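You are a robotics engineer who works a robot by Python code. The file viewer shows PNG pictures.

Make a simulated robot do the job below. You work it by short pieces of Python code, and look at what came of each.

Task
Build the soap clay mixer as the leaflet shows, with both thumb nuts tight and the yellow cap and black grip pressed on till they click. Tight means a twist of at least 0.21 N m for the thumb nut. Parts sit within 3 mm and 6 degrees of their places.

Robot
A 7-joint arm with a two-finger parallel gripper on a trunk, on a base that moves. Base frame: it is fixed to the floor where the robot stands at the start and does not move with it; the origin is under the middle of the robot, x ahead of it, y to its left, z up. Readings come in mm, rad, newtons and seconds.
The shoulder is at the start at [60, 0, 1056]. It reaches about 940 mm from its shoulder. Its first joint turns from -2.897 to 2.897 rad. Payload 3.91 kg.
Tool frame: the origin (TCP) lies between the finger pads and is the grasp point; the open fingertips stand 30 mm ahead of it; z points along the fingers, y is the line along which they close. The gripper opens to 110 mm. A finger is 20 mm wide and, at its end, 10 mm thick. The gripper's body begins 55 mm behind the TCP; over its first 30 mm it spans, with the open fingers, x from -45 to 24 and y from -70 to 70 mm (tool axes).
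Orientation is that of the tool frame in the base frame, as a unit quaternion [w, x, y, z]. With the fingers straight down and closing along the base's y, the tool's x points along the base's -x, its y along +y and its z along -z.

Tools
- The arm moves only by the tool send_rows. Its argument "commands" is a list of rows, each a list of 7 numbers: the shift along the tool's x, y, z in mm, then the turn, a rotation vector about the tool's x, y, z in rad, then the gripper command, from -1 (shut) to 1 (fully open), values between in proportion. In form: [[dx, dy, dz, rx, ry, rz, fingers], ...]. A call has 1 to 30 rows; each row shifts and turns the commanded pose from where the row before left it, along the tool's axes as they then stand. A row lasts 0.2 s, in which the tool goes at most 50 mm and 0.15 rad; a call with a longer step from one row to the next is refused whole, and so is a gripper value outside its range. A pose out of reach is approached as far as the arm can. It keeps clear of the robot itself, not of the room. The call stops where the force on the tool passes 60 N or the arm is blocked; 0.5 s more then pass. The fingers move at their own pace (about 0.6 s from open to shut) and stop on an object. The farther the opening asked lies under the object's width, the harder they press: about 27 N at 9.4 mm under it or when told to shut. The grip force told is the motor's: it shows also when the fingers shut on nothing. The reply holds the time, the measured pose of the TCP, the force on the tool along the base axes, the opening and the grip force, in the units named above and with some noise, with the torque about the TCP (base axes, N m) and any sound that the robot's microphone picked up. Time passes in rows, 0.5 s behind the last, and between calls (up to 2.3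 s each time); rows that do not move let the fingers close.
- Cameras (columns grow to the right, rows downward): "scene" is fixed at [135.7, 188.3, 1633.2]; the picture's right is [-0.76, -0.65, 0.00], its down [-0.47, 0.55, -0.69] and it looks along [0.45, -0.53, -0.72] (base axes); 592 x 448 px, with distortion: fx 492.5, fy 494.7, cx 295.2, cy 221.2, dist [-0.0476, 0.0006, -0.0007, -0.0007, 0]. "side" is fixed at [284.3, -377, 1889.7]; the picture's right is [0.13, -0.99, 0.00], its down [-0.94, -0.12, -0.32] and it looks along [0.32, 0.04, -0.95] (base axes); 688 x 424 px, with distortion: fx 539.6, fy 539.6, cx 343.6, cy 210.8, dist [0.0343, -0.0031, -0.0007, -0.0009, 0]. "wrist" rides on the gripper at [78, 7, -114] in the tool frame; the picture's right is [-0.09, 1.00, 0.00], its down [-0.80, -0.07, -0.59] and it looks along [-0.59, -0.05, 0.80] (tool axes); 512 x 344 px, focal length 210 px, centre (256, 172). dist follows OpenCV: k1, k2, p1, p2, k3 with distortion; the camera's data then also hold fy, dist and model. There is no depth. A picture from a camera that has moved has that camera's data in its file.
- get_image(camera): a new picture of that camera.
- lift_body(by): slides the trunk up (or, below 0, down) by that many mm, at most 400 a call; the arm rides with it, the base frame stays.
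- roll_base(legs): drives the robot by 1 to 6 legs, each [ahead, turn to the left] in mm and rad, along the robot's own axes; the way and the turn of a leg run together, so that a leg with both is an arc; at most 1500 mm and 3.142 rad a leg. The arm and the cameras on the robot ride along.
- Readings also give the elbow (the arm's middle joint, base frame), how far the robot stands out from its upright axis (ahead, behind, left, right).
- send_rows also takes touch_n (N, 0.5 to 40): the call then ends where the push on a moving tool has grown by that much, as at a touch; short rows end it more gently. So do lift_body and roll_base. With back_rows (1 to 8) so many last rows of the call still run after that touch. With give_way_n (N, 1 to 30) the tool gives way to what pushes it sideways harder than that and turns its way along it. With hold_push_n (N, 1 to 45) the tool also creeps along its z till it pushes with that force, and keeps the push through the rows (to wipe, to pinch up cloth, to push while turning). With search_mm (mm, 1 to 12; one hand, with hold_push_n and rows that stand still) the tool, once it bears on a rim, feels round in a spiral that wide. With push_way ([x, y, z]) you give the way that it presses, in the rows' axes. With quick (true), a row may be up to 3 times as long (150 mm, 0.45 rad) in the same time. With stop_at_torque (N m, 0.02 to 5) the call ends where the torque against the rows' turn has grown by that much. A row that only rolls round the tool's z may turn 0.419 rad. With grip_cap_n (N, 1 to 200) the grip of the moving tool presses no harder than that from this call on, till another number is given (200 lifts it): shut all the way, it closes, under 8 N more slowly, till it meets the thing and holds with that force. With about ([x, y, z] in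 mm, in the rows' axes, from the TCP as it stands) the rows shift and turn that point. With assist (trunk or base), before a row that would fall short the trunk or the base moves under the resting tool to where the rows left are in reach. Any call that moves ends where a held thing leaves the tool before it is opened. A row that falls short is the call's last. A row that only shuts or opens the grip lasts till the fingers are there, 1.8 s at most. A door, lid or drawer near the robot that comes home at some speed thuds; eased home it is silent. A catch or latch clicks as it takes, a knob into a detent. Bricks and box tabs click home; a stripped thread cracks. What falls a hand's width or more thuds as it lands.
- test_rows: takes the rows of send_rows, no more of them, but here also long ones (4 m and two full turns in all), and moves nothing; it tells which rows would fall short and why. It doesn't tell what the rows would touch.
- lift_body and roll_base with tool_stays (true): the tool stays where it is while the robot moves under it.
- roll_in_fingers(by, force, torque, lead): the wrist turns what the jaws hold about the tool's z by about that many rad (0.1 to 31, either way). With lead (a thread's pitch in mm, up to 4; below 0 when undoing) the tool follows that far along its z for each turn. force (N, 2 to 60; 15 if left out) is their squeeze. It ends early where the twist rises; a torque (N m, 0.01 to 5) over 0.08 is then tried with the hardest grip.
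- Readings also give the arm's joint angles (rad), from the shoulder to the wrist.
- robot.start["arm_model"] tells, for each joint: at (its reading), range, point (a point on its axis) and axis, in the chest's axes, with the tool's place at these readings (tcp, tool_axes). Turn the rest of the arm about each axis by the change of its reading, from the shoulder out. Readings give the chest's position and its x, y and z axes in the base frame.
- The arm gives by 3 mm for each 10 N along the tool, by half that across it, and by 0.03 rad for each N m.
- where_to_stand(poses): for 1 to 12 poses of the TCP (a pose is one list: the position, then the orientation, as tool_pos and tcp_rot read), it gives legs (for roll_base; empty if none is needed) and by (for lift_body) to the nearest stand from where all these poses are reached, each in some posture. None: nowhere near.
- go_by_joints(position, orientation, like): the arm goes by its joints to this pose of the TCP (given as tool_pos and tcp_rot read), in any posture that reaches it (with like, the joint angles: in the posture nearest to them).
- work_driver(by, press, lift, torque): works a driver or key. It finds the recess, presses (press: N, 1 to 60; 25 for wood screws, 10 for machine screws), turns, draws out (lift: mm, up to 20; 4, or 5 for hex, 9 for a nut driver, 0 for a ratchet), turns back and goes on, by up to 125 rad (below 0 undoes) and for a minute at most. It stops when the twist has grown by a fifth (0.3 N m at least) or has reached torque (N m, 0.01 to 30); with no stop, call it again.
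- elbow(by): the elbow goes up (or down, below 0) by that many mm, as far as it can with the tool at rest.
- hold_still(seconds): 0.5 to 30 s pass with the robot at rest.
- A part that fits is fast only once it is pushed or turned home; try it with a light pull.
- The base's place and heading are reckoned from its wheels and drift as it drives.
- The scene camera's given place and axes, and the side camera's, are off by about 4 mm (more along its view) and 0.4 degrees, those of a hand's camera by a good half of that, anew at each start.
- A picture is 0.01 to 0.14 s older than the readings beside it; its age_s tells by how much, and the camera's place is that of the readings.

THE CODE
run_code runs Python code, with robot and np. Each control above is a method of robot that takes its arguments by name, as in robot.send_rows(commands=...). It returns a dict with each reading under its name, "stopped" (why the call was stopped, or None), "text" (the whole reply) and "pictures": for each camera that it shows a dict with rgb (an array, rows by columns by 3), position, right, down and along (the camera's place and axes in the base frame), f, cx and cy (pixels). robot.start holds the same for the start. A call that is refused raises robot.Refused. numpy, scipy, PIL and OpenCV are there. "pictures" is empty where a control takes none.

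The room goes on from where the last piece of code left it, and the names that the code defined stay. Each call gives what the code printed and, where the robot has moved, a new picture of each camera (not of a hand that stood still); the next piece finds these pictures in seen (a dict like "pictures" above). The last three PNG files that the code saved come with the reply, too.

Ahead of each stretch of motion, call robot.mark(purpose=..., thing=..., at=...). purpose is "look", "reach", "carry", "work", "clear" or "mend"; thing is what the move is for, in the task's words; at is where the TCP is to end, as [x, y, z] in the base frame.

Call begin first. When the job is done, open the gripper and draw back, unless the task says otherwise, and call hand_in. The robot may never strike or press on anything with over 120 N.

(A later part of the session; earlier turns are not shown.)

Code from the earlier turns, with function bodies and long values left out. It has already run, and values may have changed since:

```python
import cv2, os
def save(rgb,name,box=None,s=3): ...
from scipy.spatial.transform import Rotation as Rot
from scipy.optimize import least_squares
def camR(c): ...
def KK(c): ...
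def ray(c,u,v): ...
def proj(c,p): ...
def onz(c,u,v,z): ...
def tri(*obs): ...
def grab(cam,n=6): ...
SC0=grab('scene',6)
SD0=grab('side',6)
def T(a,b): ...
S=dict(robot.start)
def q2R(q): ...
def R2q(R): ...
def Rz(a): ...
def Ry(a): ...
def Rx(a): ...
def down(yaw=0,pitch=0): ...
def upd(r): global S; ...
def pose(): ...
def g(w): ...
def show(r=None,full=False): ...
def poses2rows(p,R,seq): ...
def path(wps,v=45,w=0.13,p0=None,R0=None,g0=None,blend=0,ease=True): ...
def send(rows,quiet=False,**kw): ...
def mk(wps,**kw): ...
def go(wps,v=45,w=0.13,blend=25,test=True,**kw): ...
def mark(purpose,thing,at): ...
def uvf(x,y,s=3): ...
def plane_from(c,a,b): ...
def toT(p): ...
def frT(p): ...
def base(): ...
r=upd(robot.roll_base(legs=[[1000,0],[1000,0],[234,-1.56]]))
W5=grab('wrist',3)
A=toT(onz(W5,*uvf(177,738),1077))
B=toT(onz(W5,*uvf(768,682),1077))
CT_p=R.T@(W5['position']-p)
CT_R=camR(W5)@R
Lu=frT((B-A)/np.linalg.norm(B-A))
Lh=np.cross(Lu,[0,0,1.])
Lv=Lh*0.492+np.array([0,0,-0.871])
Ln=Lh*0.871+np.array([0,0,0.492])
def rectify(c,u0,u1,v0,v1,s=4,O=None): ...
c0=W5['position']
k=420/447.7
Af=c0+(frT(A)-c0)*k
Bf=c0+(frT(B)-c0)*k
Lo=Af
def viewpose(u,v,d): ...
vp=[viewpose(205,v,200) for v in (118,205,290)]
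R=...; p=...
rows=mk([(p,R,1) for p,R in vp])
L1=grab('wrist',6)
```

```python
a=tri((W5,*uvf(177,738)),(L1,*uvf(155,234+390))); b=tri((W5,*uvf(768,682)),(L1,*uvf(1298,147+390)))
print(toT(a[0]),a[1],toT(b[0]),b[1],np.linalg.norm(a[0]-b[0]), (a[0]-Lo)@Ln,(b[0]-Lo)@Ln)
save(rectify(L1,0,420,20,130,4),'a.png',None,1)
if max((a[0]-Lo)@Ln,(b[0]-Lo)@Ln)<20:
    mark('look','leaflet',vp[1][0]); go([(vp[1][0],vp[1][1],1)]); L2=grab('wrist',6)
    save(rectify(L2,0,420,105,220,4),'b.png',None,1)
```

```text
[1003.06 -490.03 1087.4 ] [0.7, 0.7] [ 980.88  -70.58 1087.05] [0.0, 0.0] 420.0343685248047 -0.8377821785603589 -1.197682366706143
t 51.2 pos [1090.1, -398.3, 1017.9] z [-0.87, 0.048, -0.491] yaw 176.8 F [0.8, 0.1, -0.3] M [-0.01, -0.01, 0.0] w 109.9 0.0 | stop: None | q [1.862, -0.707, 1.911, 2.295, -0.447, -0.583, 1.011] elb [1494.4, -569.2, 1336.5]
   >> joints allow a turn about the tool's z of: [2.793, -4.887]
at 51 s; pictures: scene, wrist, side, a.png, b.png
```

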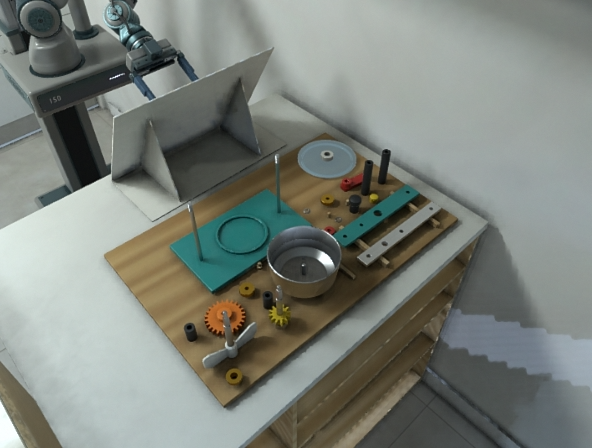

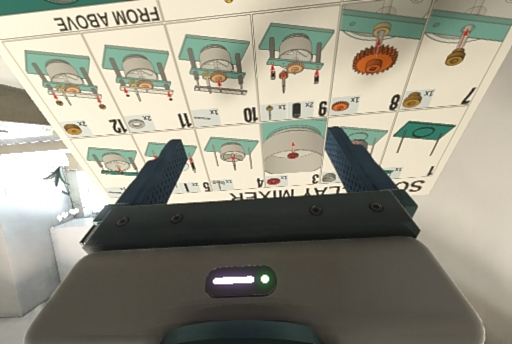

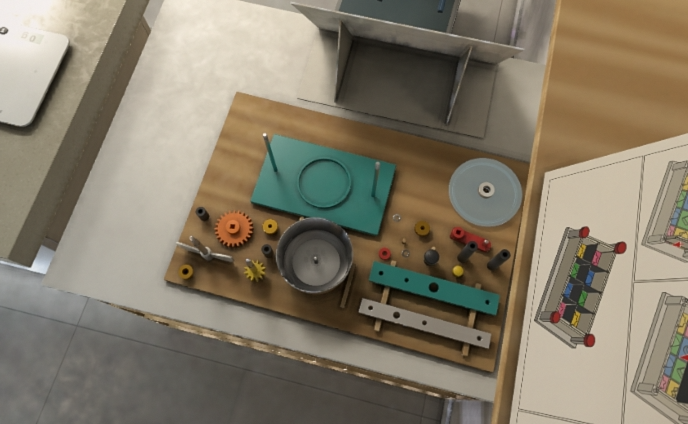

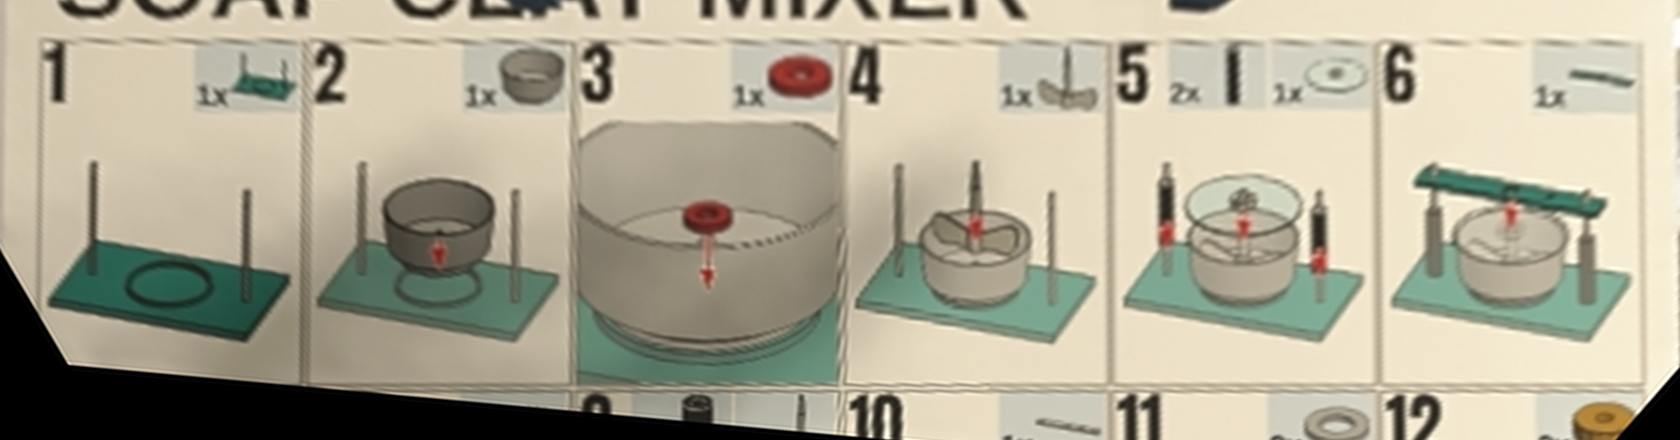

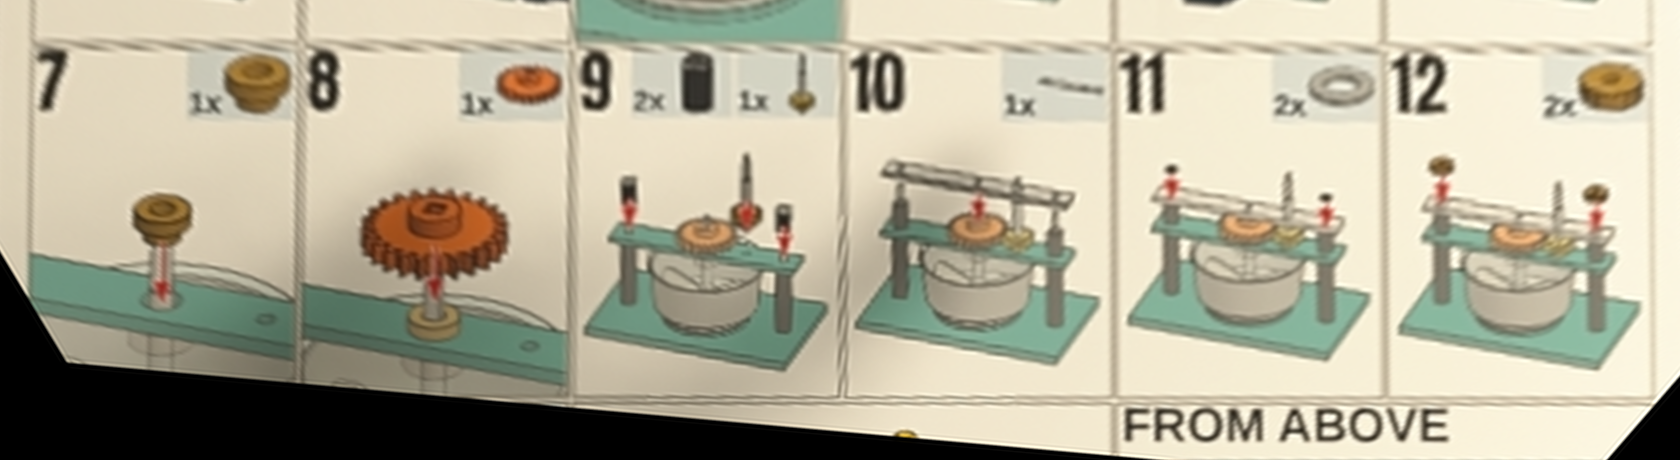

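```python
p3,R3=viewpose(207,296,203)
mark('look','leaflet',p3); go([(p3,R3,1)]); L3=grab('wrist',6)
save(rectify(L3,0,420,190,305,4),'a.png',None,1)
save(rectify(L3,270,420,195,300,8),'b.png',None,1)
save(rectify(L3,0,280,195,300,6),'c.png',None,1)
```

```text
t 52.5 pos [1139.3, -400.4, 940.7] z [-0.865, 0.061, -0.497] yaw 176.1 F [-0.2, 1.0, 0.1] M [0.0, 0.0, 0.01] w 109.9 0.0 | stop: None | q [1.854, -0.915, 2.007, 2.454, -0.225, -0.812, 0.991] elb [1478.1, -619.2, 1278.1]
   >> joints allow a turn about the tool's z of: [2.618, -4.712]
at 52 s; pictures: scene, wrist, side, a.png, b.png, c.png
```

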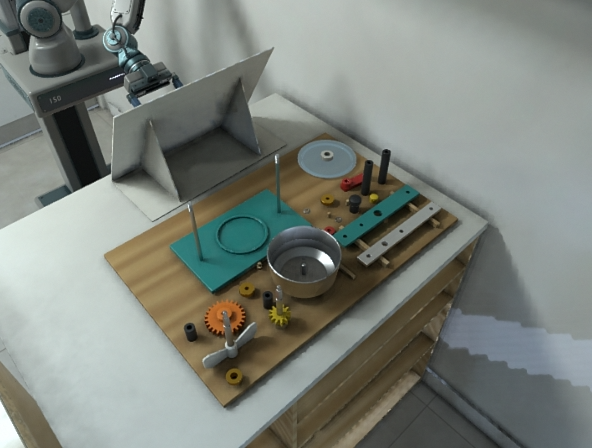

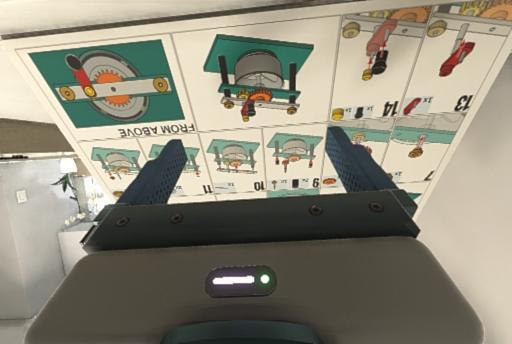

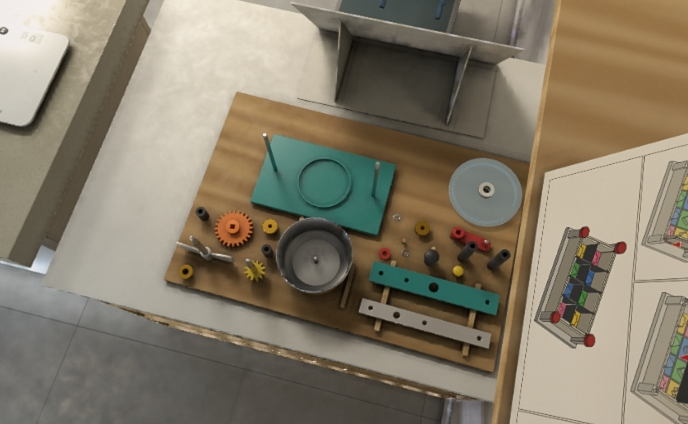

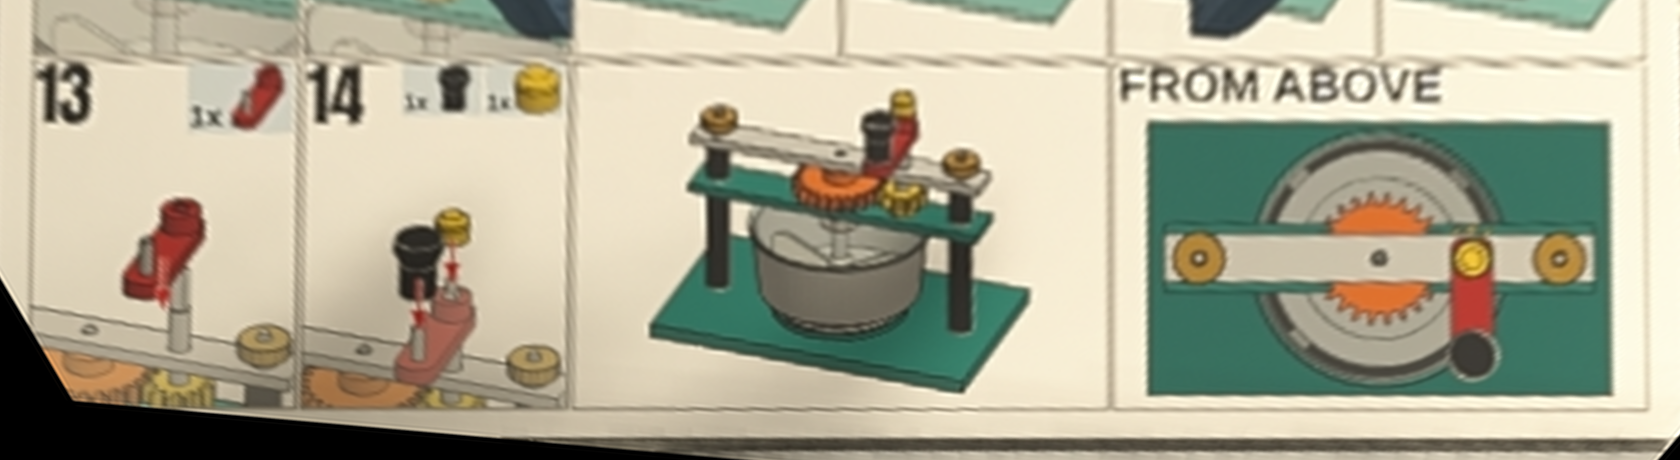

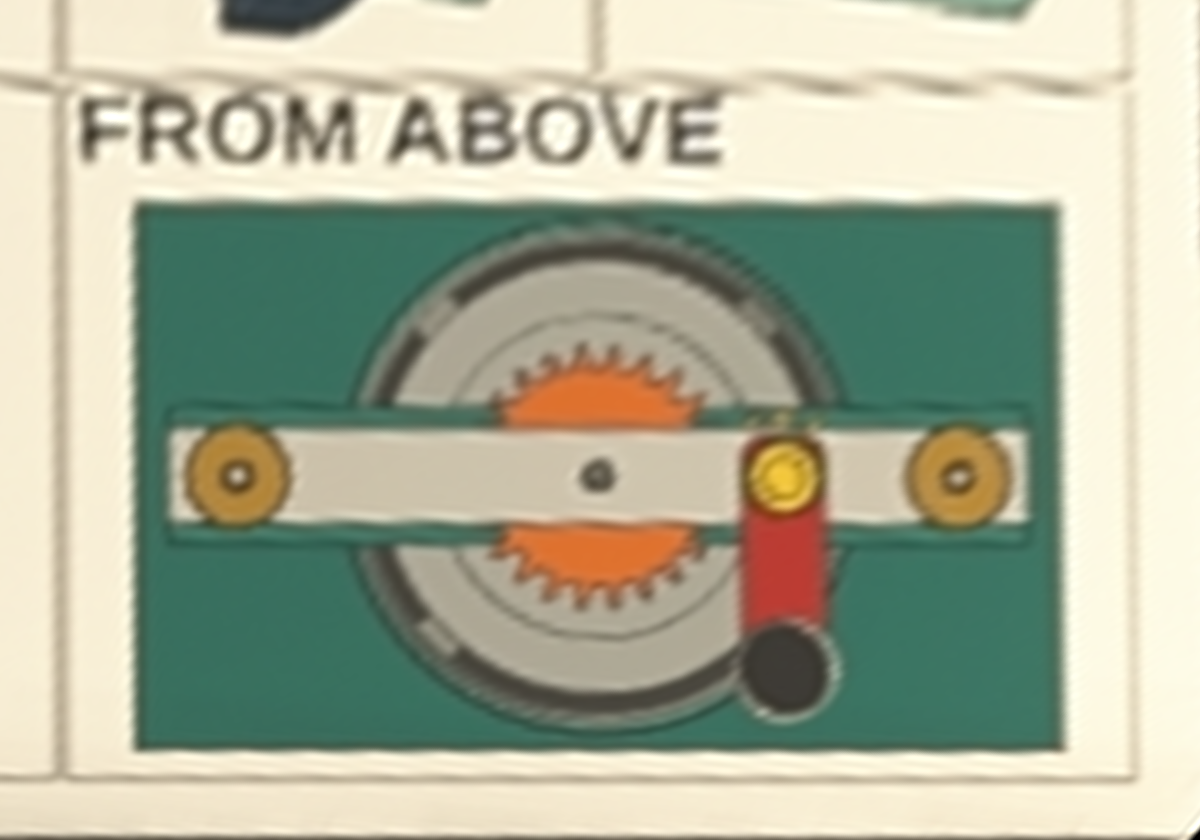

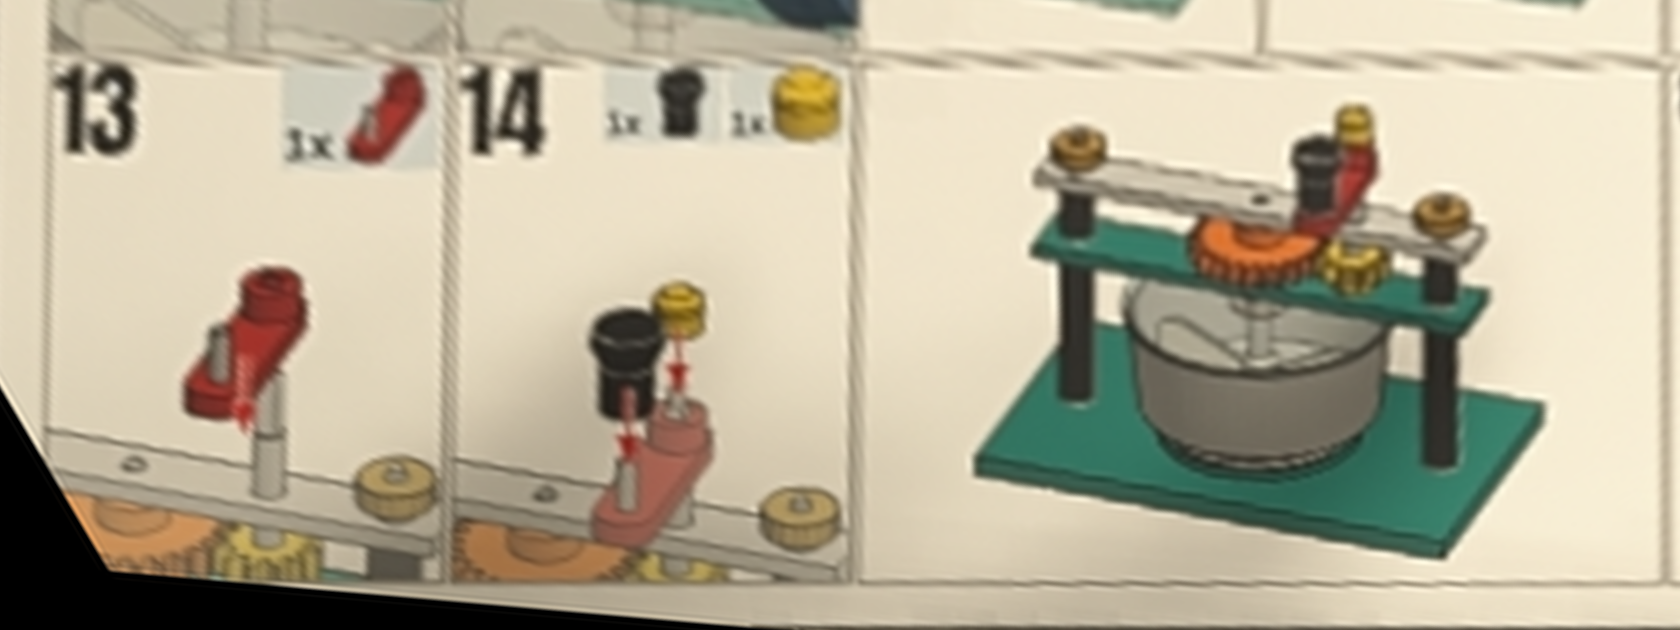

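```python
import pickle
pickle.dump(dict(SC0=SC0,SD0=SD0,L1=L1,L2=L2,L3=L3),open('keep.pkl','wb'))
x,y,h=S['robot x, y, heading']
tp=np.array([x,y,0])+Rz(np.degrees(h))@np.array([420,40,1150])
Rc=down(np.degrees(h),42)
p,R=pose()
rows=mk([(p+Ln*40,None,1),(tp,Rc,1)],blend=30); print(len(rows),robot.test_rows(commands=rows)['text'])
mark('clear','leaflet',tp)
send(rows); print(S['stands out'])
```

```text
7 would fall short: row 2, 3 (row 2: joint 4 at its end (1 is at the shoulder); short by 9.0 mm and 0.0 rad; another posture of the arm reaches the last pose; with assist the robot looks for a place from which the rows are in reach)
t 53.3 pos [1177.0, -397.9, 975.7] z [-0.853, 0.061, -0.519] yaw 176.1 F [-1.2, -0.5, -0.5] M [-0.01, -0.01, -0.03] w 109.9 0.2 | stop: None | q [1.717, -0.754, 1.871, 2.562, -0.307, -0.737, 0.939] elb [1525.6, -595.9, 1325.6]
   >> out of reach, approached as far as the arm can: row 2 (row 2: joint 4 at its end (1 is at the shoulder); short by 9.0 mm and 0.0 rad) / joints allow a turn about the tool's z of: [2.793, -4.712]
[535.0, 259.0, 344.0, 258.0]
at 53 s; pictures: scene, wrist, side
```

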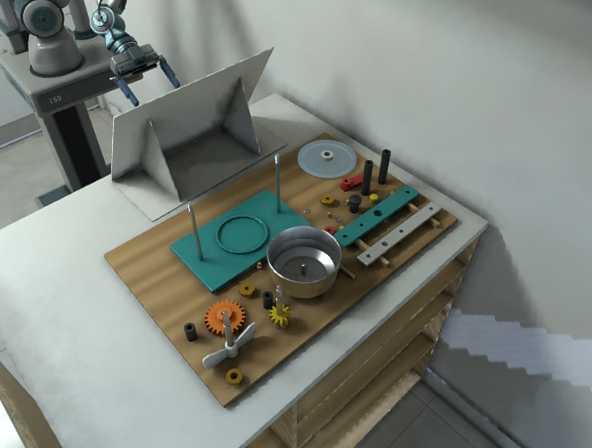

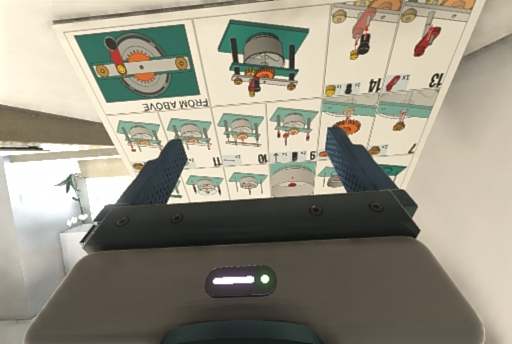

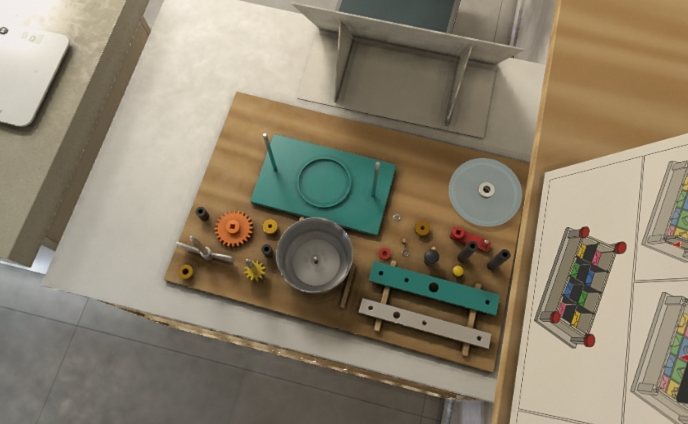

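```python
AM=robot.start['arm_model']
def fk(q):
    Rt=np.eye(3); t=np.zeros(3); pts=[];axs=[]
    for i in range(7):
        pt=np.array(AM['point'][i]); ax=np.array(AM['axis'][i]); ax=ax/np.linalg.norm(ax)
        pts.append(Rt@pt+t); axs.append(Rt@ax)
        Ri=Rot.from_rotvec(ax*(q[i]-AM['at'][i])).as_matrix()
        t=Rt@(pt-Ri@pt)+t; Rt=Rt@Ri
    return Rt@np.array(AM['tcp'])+t, Rt@np.array(AM['tool_axes']).T, np.array(pts),np.array(axs)
for q4 in (0.035,0.3,0.6,1,1.5,2,2.3,2.56):
    q=list(AM['at']); q[3]=q4; _,_,pts,_=fk(q); print(q4,np.linalg.norm(pts[5]-pts[1]))
def ok(rows):
    t=robot.test_rows(commands=rows[:30])['text']
    if not t.startswith('every row'): print('TEST:',t); return False
    return True
def go(wps,v=45,w=0.13,blend=25,**kw):
    rows=mk(wps,v=v,w=w,blend=blend)
    if not ok(rows): raise RuntimeError('not in reach')
    return send(rows,**kw)
tp=np.array([x,y,0])+Rz(np.degrees(h))@np.array([440,30,1170])
p,R=pose()
rows=mk([(p+[5,20,90],None,1),(tp,Rc,1)],blend=30); print(len(rows),ok(rows))
```

```text
0.035 731.1023010150842
0.3 733.0113748489174
0.6 719.6980483834474
1 676.9545116242306
1.5 585.9668260078967
2 458.7024214417028
2.3 368.208065858449
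2.56 283.19177973792404
6 True
at 53 s; pictures: scene, wrist, side
```

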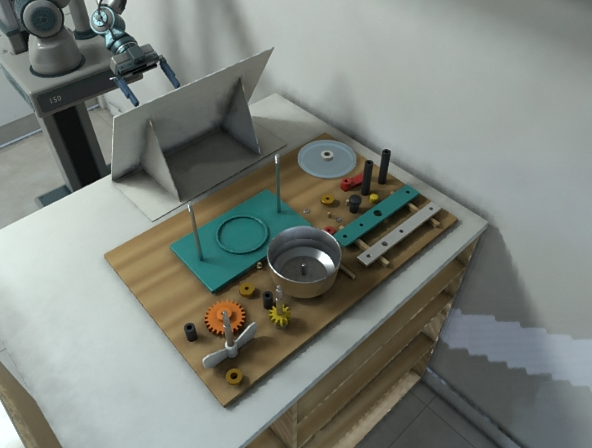

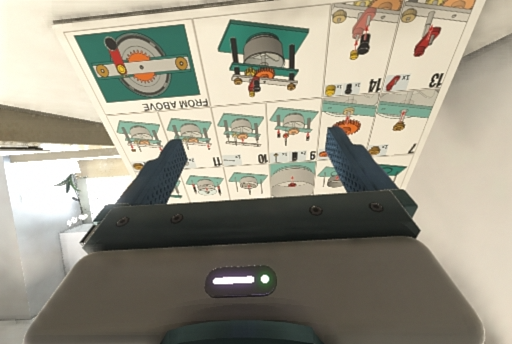

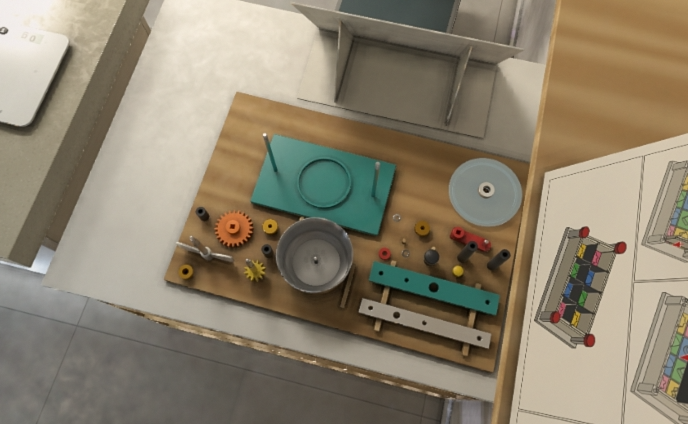

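```python
L4=grab('wrist',4)
mark('clear','leaflet',tp)
send(rows); print(S['stands out'])
if not S['stopped'] and max(S['stands out'][1:])<300:
    mark('reach','bowl',frT([-100,1300,1170]))
    r=upd(robot.roll_base(legs=[[0,-1.57],[1100,0],[1100,0],[942,1.571],[780,0],[707,1.571]])); show(r); print(base(),r['stands out'])
    W6=grab('wrist',3)
    save(W6['rgb'][::-1,::-1],'a.png',None,3)
```

```text
t 57.0 pos [1244.7, -327.6, 1169.0] z [-0.662, 0.073, -0.746] yaw 173.4 F [-1.1, 0.0, -0.3] M [-0.01, -0.01, 0.03] w 109.9 0.2 | stop: None | q [-0.49, -0.356, -0.302, 2.313, -0.469, 0.485, 0.511] elb [1712.0, -299.9, 1423.5]
   >> joints allow a turn about the tool's z of: [3.142, -4.189]
[471.0, 259.0, 258.0, 258.0]
t 83.9 pos [240.7, 1682.7, 1168.7] z [-0.026, -0.666, -0.746] yaw -92.6 F [-0.3, 0.1, -1.0] M [-0.02, 0.01, 0.0] w 109.9 0.1 | stop: None | q [-0.485, -0.356, -0.297, 2.316, -0.471, 0.482, 0.515] elb [179.6, 2150.3, 1424.8]
   >> cut short: leg 4, 6
(np.float64(-11.237424355990797), np.float64(2139.4929867363066), np.float64(-85.65350079557561)) [470.0, 255.0, 258.0, 258.0]
at 84 s; pictures: scene, wrist, side, a.png
```

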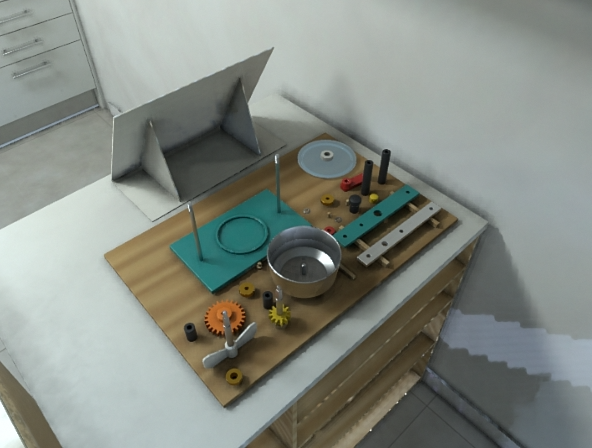

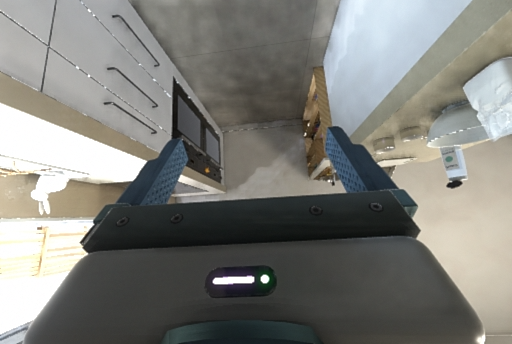

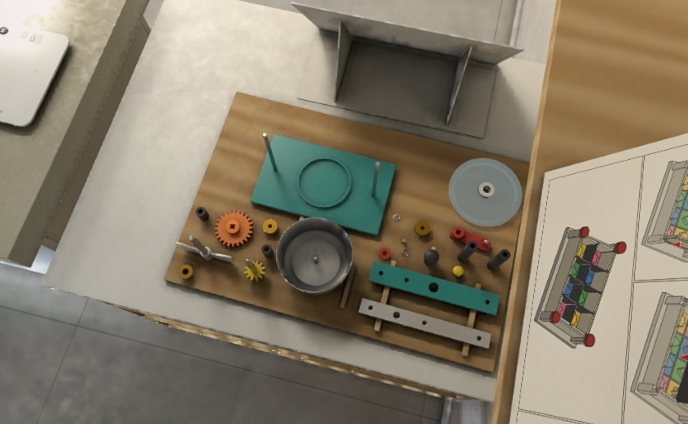

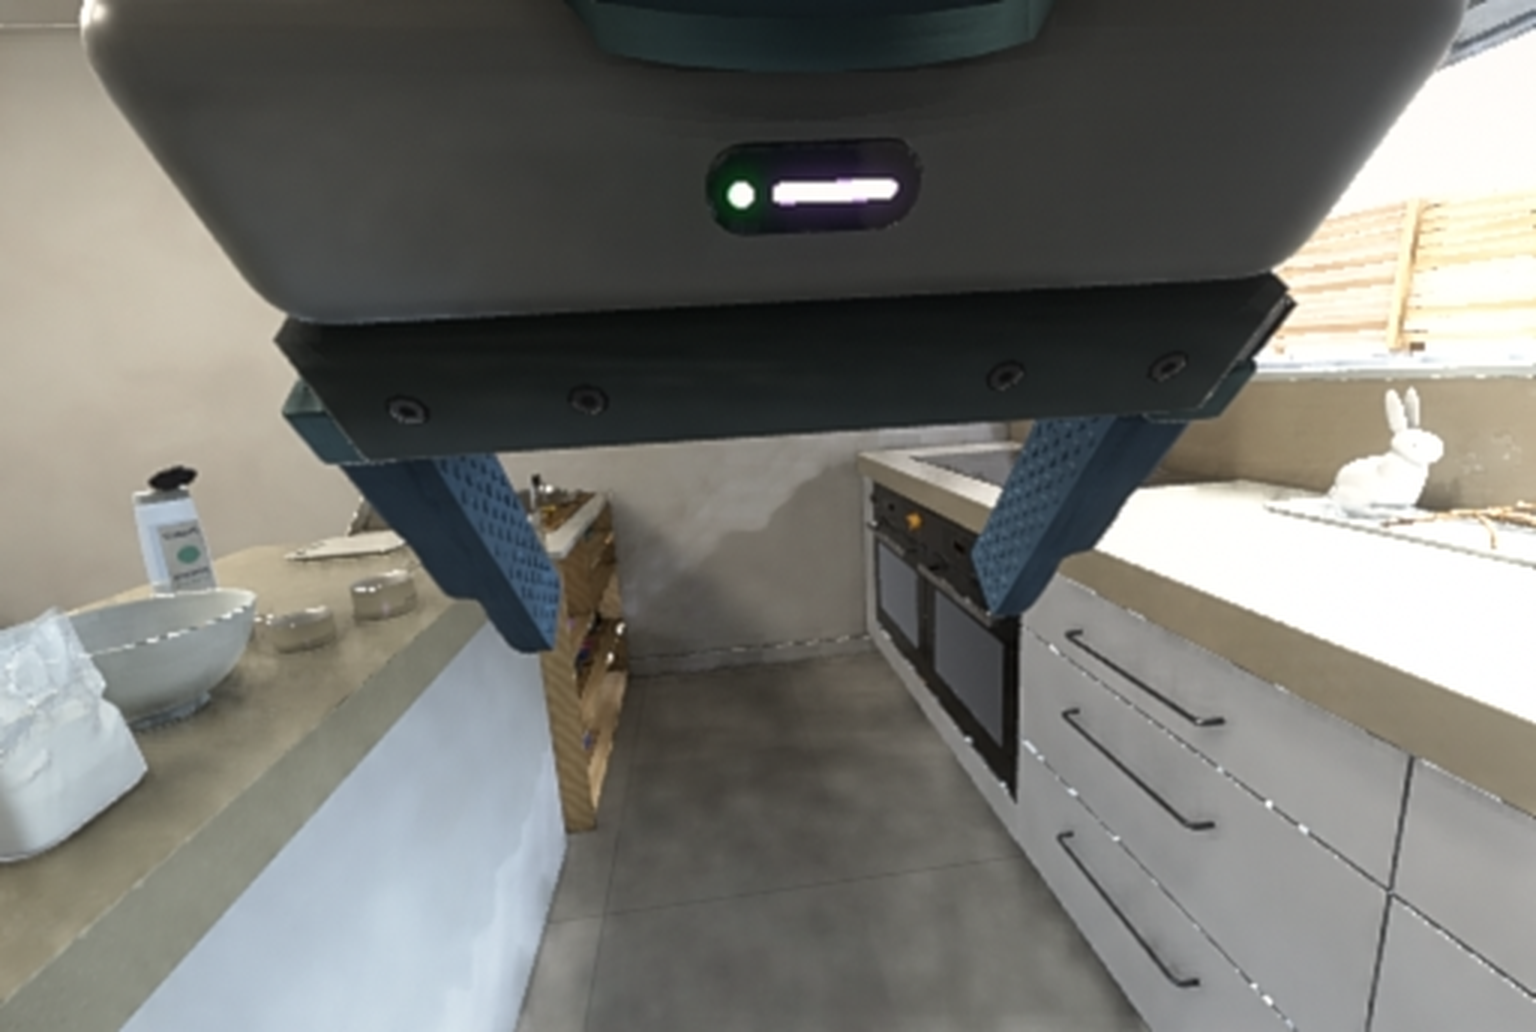

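```python
for n,(x,y,z) in dict(shL=(595,828,0),shR=(630,676,0),wallR=(868,652,0),topR=(608,494,809),topL=(562,557,809),islb1=(566,850,0),islb2=(520,1030,0),ctr=(858,454,900),ctr2=(1536,765,900),isltop=(0,1010,900),isltop2=(450,597,900)).items():
    print(n,toT(onz(W6,*uvf(x,y),z)))
def sa(x,y): return (150+x/7-.5,230+y/7-.5)
def sb(x,y): return (280+x/7-.5,120+y/7-.5)
def da(x,y): return (160+x/7-.5,190+y/7-.5)
def db(x,y): return (340+x/6-.5,140+y/6-.5)
parts={}
for n,a,b in [('bush',sa(588,1020),da(177,568)),('paddle_top',sa(520,577),da(217,335)),('gear',sa(520,585),da(509,255)),('sp_s1',sa(274,682),da(283,149)),('sp_s2',sa(823,457),da(744,413)),('nut1',sa(677,407),da(770,252)),('pinion_top',sa(901,397),da(612,492)),('bowlpin',sa(1075,240),da(1087,475)),
 ('lid',sb(329,237),db(880,296)),('crank_hub',sb(464,426),db(710,552)),('sp_l1',sb(624,298),db(795,634)),('sp_l2',sb(744,220),db(990,686)),('nut2',sb(333,550),db(494,526)),('grip',sb(526,552),db(550,697)),('cap',sb(658,537),db(708,782)),('wash1',sb(186,636),db(340,465)),('wash2',sb(409,697),db(393,680)),('red',sb(346,772),db(268,680)),
 ('tealL',sb(454,813),db(246,798)),('tealP',sb(569,733),db(399,839)),('tealC',sb(685,651),db(562,884)),('tealR',sb(894,504),db(884,971)),('greyL',sb(619,949),db(182,1005)),('greyP',sb(732,863),db(339,1050)),('greyC',sb(849,777),db(506,1096)),('greyR',sb(1058,620),db(835,1189)),('peg1',sb(343,652),db(385,603)),('peg2',sb(473,562),db(561,650)),('peg3',sa(766,235),da(993,197))]:
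    p,e=tri((SC0,*a),(SD0,*b)); parts[n]=toT(p); print(n,toT(p),e)
for n,p in dict(postL=[706.73,-179.09,1003.19],postR=[678.55,-387.55,1002.29]).items(): parts[n]=toT(p); print(n,toT(p))
```

```text
shL [616.04 272.13   0.  ]
shR [ 726.6 -685.2    0. ]
wallR [-318.81 -790.07    0.  ]
topR [ 716.54 -639.82  809.  ]
topL [590.45 312.59 809.  ]
islb1 [672.81 353.96   0.  ]
islb2 [607.   841.67   0.  ]
ctr [-291.14 -686.98  900.  ]
ctr2 [-492.45 1424.07  900.  ]
isltop [ 477.31 1558.84  900.  ]
isltop2 [576.64 873.73 900.  ]
bush [471.93  15.18 845.3 ] [0.5, 0.5]
paddle_top [516.02 -13.51 960.16] [0.1, 0.1]
gear [581.12 -47.64 848.72] [0.2, 0.2]
sp_s1 [592.97  21.09 861.33] [0.1, 0.1]
sp_s2 [ 549.82 -128.93  861.75] [0.2, 0.2]
nut1 [ 602.14 -118.39  841.66] [0.1, 0.1]
pinion_top [ 503.78 -119.21  944.12] [0.1, 0.1]
bowlpin [ 554.36 -227.42  867.78] [0.3, 0.3]
lid [ 786.23 -531.11  845.07] [1.5, 1.5]
crank_hub [ 680.85 -490.22  846.86] [1.5, 1.5]
sp_l1 [ 636.17 -510.08  919.27] [1.1, 1.1]
sp_l2 [ 635.06 -570.45  919.21] [2.0, 2.0]
nut2 [ 674.21 -419.1   839.39] [0.8, 0.8]
grip [ 614.15 -446.2   862.77] [1.2, 1.2]
cap [ 605.04 -504.79  838.31] [1.0, 1.0]
wash1 [ 687.35 -364.16  826.6 ] [0.8, 0.8]
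wash2 [ 616.91 -397.38  827.74] [1.1, 1.1]
red [ 605.81 -356.48  830.94] [0.9, 0.9]
tealL [ 561.36 -357.78  846.66] [1.1, 1.1]
tealP [ 560.14 -409.17  846.36] [1.1, 1.1]
tealC [ 558.51 -463.31  846.84] [1.3, 1.3]
tealR [ 556.17 -568.76  846.17] [1.6, 1.6]
greyL [ 490.1  -352.71  848.74] [0.8, 0.8]
greyP [ 488.99 -404.21  847.81] [1.5, 1.5]
greyC [ 487.62 -458.74  847.1 ] [1.3, 1.3]
greyR [ 484.9  -564.39  846.23] [1.8, 1.8]
peg1 [ 639.52 -388.86  837.6 ] [0.9, 0.9]
peg2 [ 637.49 -448.94  839.97] [1.4, 1.4]
peg3 [ 633.59 -176.78  840.97] [0.3, 0.3]
postL [ 722.71  -96.04 1003.19]
postR [ 718.86 -306.36 1002.29]
at 84 s; pictures: none, as the robot has not moved
```

```python
mark('reach','bowl',frT([110,-100,1050]))
r=upd(robot.lift_body(by=-115)); show(r); print(r['chest position'])
r=upd(robot.roll_base(legs=[[900,0],[850,0]])); show(r); print(base(),r['stands out'])
W7=grab('wrist',3)
save(W7['rgb'][::-1,::-1],'a.png',None,3)
```

```text
t 85.9 pos [240.9, 1683.0, 1054.2] z [-0.024, -0.667, -0.745] yaw -92.4 F [0.3, -0.5, 0.2] M [0.01, -0.03, -0.01] w 109.9 0.1 | stop: None | q [-0.487, -0.356, -0.298, 2.316, -0.473, 0.482, 0.517] elb [180.9, 2151.2, 1309.8]
[234.9, 2126.8, 940.3]
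t 94.5 pos [193.4, -53.7, 1054.6] z [-0.01, -0.666, -0.746] yaw -91.1 F [-0.8, -0.6, 0.6] M [0.03, 0.02, 0.0] w 109.9 0.1 | stop: None | q [-0.487, -0.356, -0.298, 2.316, -0.473, 0.48, 0.517] elb [122.7, 415.2, 1309.6]
(np.float64(132.65041249408046), np.float64(408.81189814528426), np.float64(-84.27840208726164)) [471.0, 258.0, 258.0, 258.0]
at 95 s; pictures: scene, wrist, side, a.png
```

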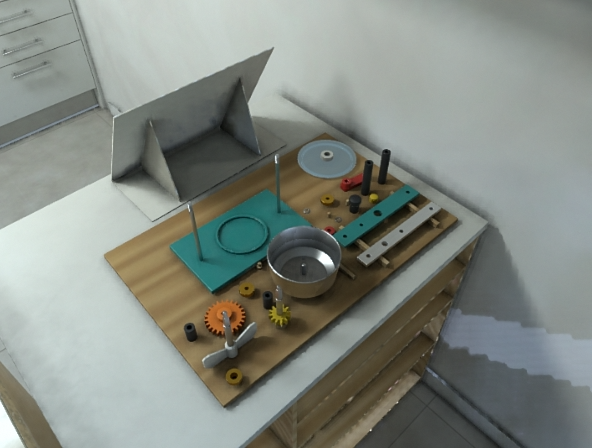

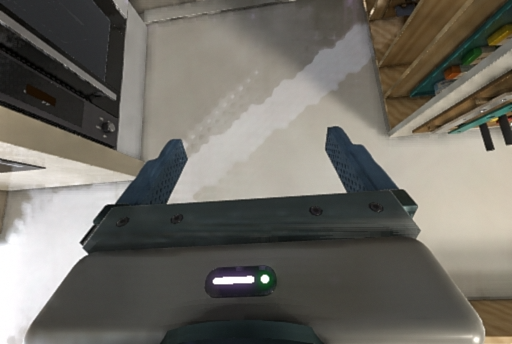

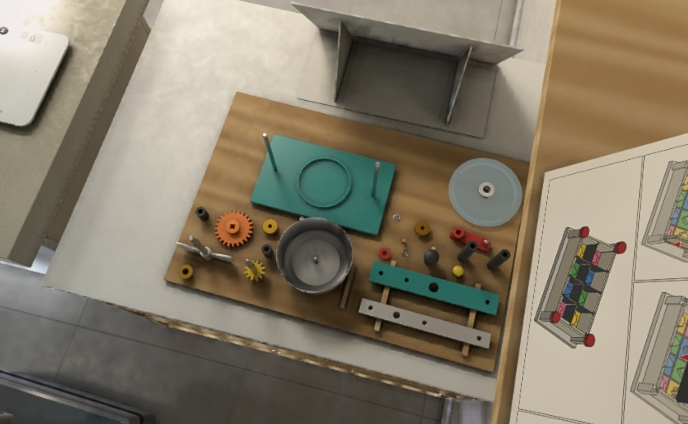

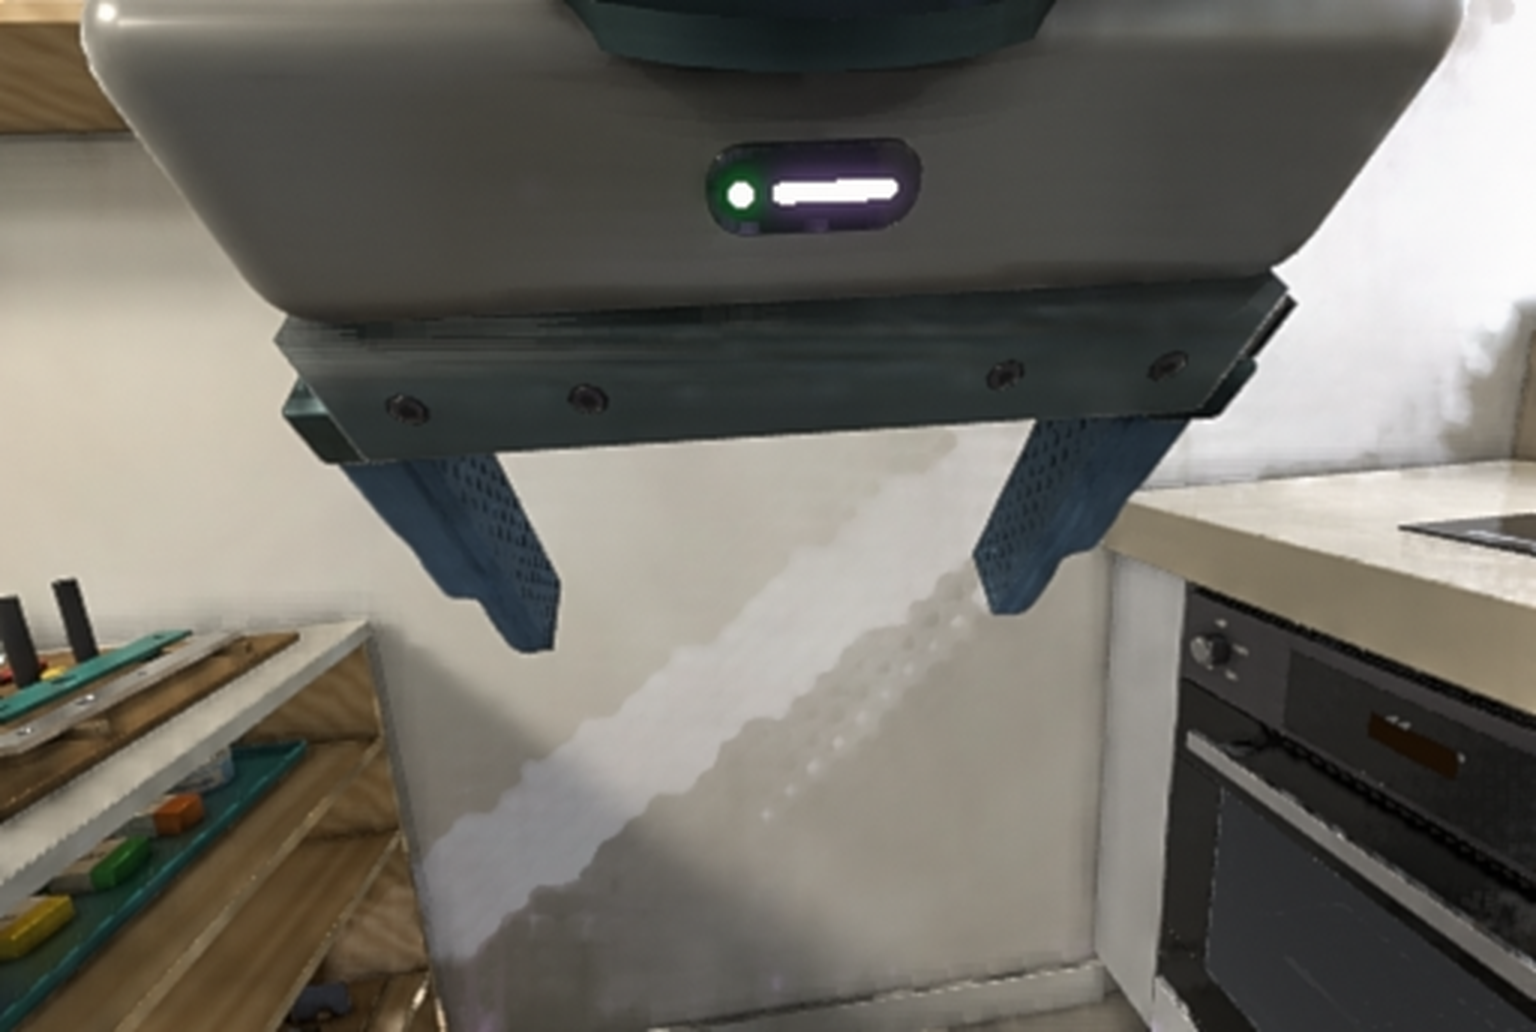

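```python
def fitpose(c,pts,lines=(),x0=(0,0,0)):
    # odometry table coords = Rz(a)@true + t
    def f(x):
        res=[]
        for P_,uv in pts: res+=list(proj(c,frT(Rz(x[2])@np.array(P_,float)+[x[0],x[1],0]))[0]-uv)
        for (Pa,Pb),uv in lines:
            a,b=proj(c,[frT(Rz(x[2])@np.array(q,float)+[x[0],x[1],0]) for q in (Pa,Pb)])
            d=(b-a)/np.linalg.norm(b-a); e=np.array(uv)-a; res.append(d[0]*e[1]-d[1]*e[0])
        return res
    s=least_squares(f,x0); return s.x,s.fun
x,res=fitpose(W7,[((384,-660,809),uvf(366,620)),(toT([361.59,-651.18,821.64]),uvf(298,633)),(parts['sp_l2'],uvf(64,580)),(parts['sp_l1'],uvf(8,597)),(parts['tealR'],uvf(157,634))],
   [(((384,-600,809),(384,-300,809)),uvf(0,893)),(((-651,-600,900),(-651,-300,900)),uvf(1536,623))],(200,0,6))
print(x,res)
bx,by,bh=base(); pt=Rz(-x[2])@np.array([bx-x[0],by-x[1],0]); print('true base',pt,bh-x[2])
print(toT(onz(SD0,142,413,290)),toT(onz(SD0,0,372,290)))
```

```text
[297.89 -79.79   8.58] [ 1.16 -0.64  0.97  0.08 -0.94 -0.65 -0.4  -0.91 -0.75 -0.64 -2.7   4.86]
true base [-90.47 507.79   0.  ] -92.86106405487324
[144.92 185.35 290.  ] [155.3  606.67 290.  ]
at 95 s; pictures: none, as the robot has not moved
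```

```python
mark('reach','bowl',frT(Rz(x[2])@np.array([450,-210,1054])+[x[0],x[1],0]))
r=upd(robot.roll_base(legs=[[607,0],[210,1.61]])); show(r); print(base(),r['stands out'])
W8=grab('wrist',3)
save(W8['rgb'][::-1,::-1],'a.png',None,3)
```

```text
t 101.8 pos [738.5, -309.9, 1052.7] z [0.665, 0.026, -0.746] yaw 1.9 F [-0.3, 0.2, 0.1] M [-0.03, -0.02, -0.01] w 109.9 0.1 | stop: None | q [-0.485, -0.354, -0.298, 2.318, -0.473, 0.478, 0.517] elb [277.2, -406.5, 1310.2]
   >> cut short: leg 2
(np.float64(336.6458565874777), np.float64(-310.70546703024615), np.float64(8.941831180523293)) [470.0, 258.0, 258.0, 258.0]
at 102 s; pictures: scene, wrist, side, a.png
```

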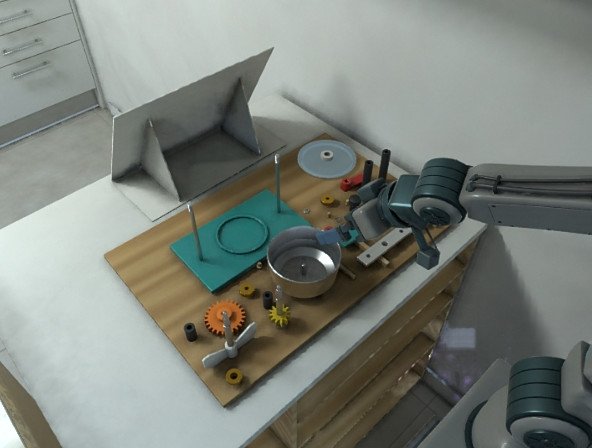

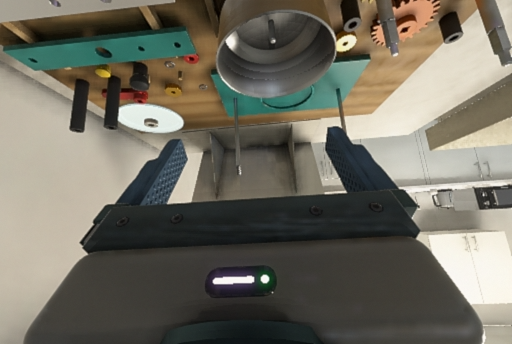

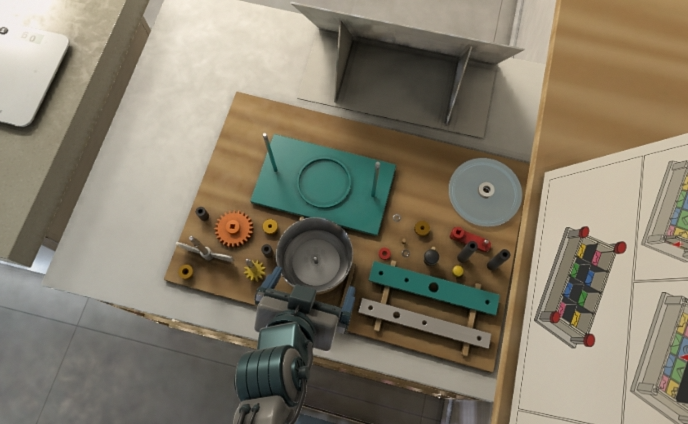

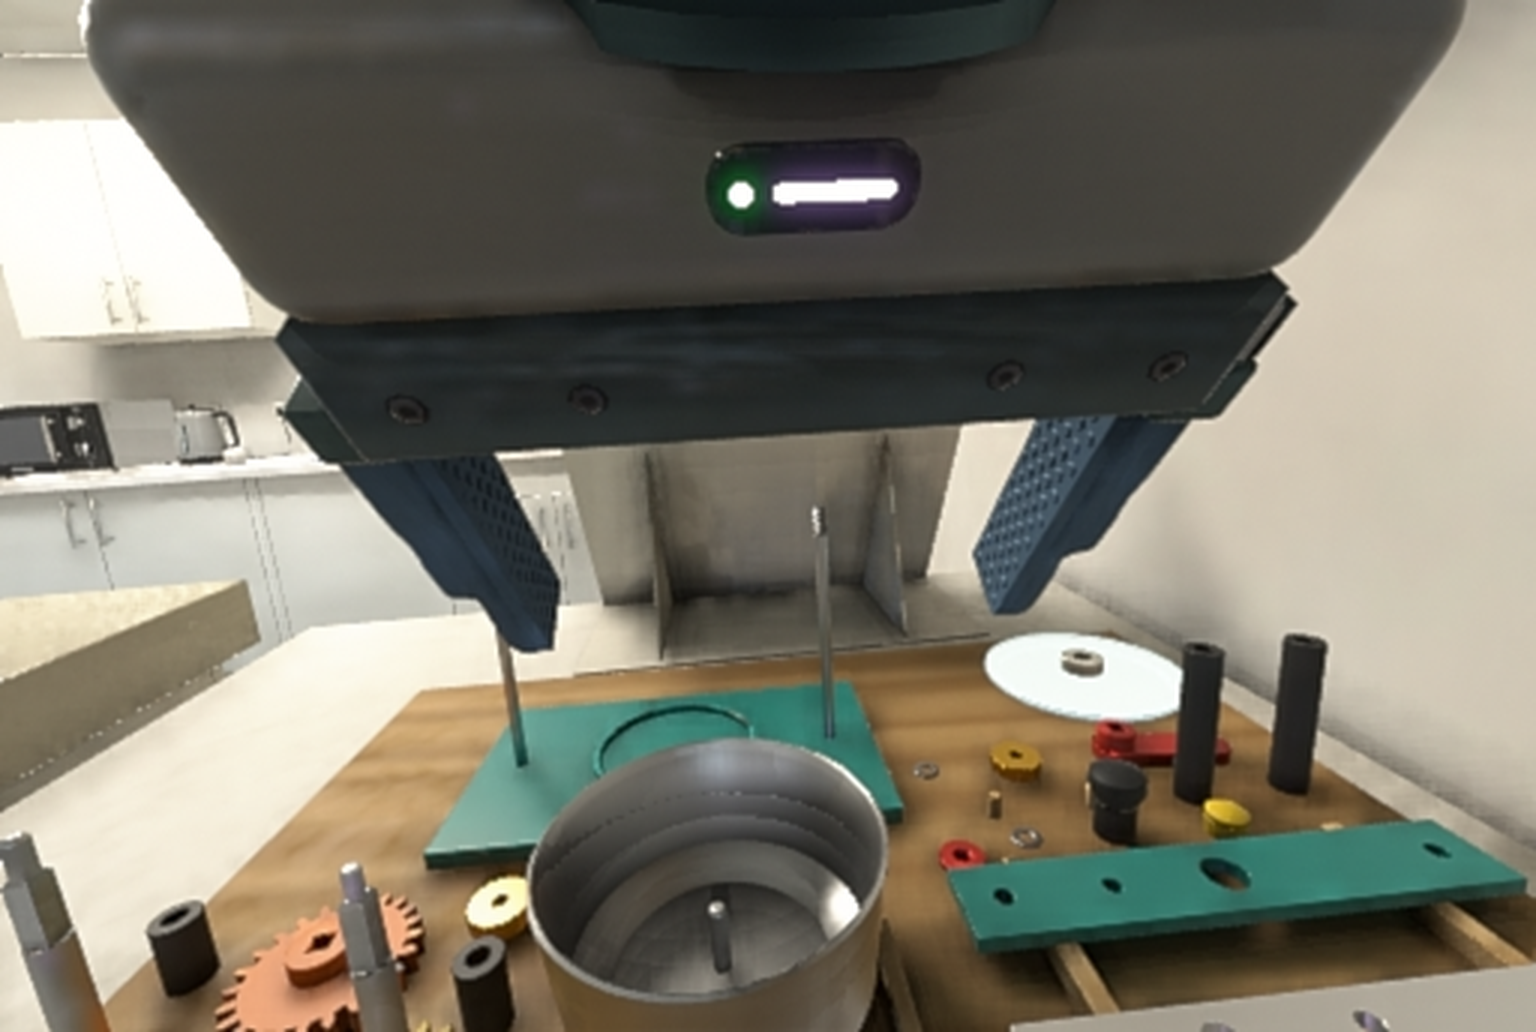

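```python
obs8=dict(sp_l1=(1202,649),sp_l2=(1304,639),tealL=(1003,896),tealP=(1111,885),tealC=(1224,873),tealR=(1437,850),red=(962,852),nut2=(1016,754),lid=(1082,655),crank_hub=(1115,726),bowlpin=(717,904),nut1=(504,901),sp_s2=(479,956),sp_s1=(177,915),gear=(321,941),pinion_top=(351,867),postR=(817,509),wash1=(925,770),wash2=(1026,836))
x,res=fitpose(W8,[(parts[k],uvf(*v)) for k,v in obs8.items()],(),x); print(x,res)
bx,by,bh=base(); pt=Rz(-x[2])@np.array([bx-x[0],by-x[1],0]); print('true base',pt,bh-x[2])
```

```text
[280.15 -50.31   9.75] [ 0.87 -2.3   1.6  -2.6   1.04 -1.05  1.39 -1.11  1.89 -1.07  2.79 -1.58  0.5  -2.27  0.8  -1.72  0.45 -2.03  0.9  -1.96  0.02 -1.16 -0.18 -0.23 -1.3  -0.54
 -3.54 -1.09 -3.34 -0.96 -2.97 -2.49 -0.67 -1.99  0.09 -1.26  0.81 -1.56]
true base [  11.56 -266.21    0.  ] -0.8125739925651967
at 102 s; pictures: none, as the robot has not moved
```

```python
mark('reach','bowl',np.array(S['tool_pos'])+[95,3,0])
r=upd(robot.roll_base(legs=[[95,0]])); show(r); print(base(),r['stands out'])
rr=[robot.get_image(camera='wrist') for i in range(6)]
print(rr[0].keys()); print(rr[0]['text'])
for q in rr:
    c=q['pictures']['wrist']; print(c['position'],c['along'].tolist(),c['right'].tolist(),c['f'],c['age_s'])
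W9=grab('wrist',6)
save(W9['rgb'][::-1,::-1],'a.png',None,3)
```

```text
t 103.5 pos [833.9, -303.8, 1054.0] z [0.665, 0.026, -0.746] yaw 1.9 F [0.0, 1.4, 0.3] M [-0.03, 0.0, 0.02] w 109.9 0.1 | stop: None | q [-0.485, -0.354, -0.298, 2.318, -0.473, 0.478, 0.517] elb [374.7, -399.2, 1310.5]
(np.float64(425.96596553436444), np.float64(-298.78161959259916), np.float64(8.769943841984047)) [470.0, 250.0, 258.0, 258.0]
dict_keys(['stopped', 'text', 'taken', 'pictures'])
taken
[ 699.6 -304.  1088.6] [0.9786, -0.0183, -0.2048] [0.0325, 0.9973, 0.0661] 209.8 0.049
[ 699.6 -304.  1088.6] [0.9786, -0.0183, -0.2048] [0.0325, 0.9973, 0.0661] 209.8 0.049
[ 699.6 -304.  1088.6] [0.9786, -0.0183, -0.2048] [0.0325, 0.9973, 0.0661] 209.8 0.049
[ 699.6 -304.  1088.6] [0.9786, -0.0183, -0.2048] [0.0325, 0.9973, 0.0661] 209.8 0.049
[ 699.6 -304.  1088.6] [0.9786, -0.0183, -0.2048] [0.0325, 0.9973, 0.0661] 209.8 0.049
[ 699.6 -304.  1088.6] [0.9786, -0.0183, -0.2048] [0.0325, 0.9973, 0.0661] 209.8 0.049
at 103 s; pictures: scene, wrist, side, a.png
```

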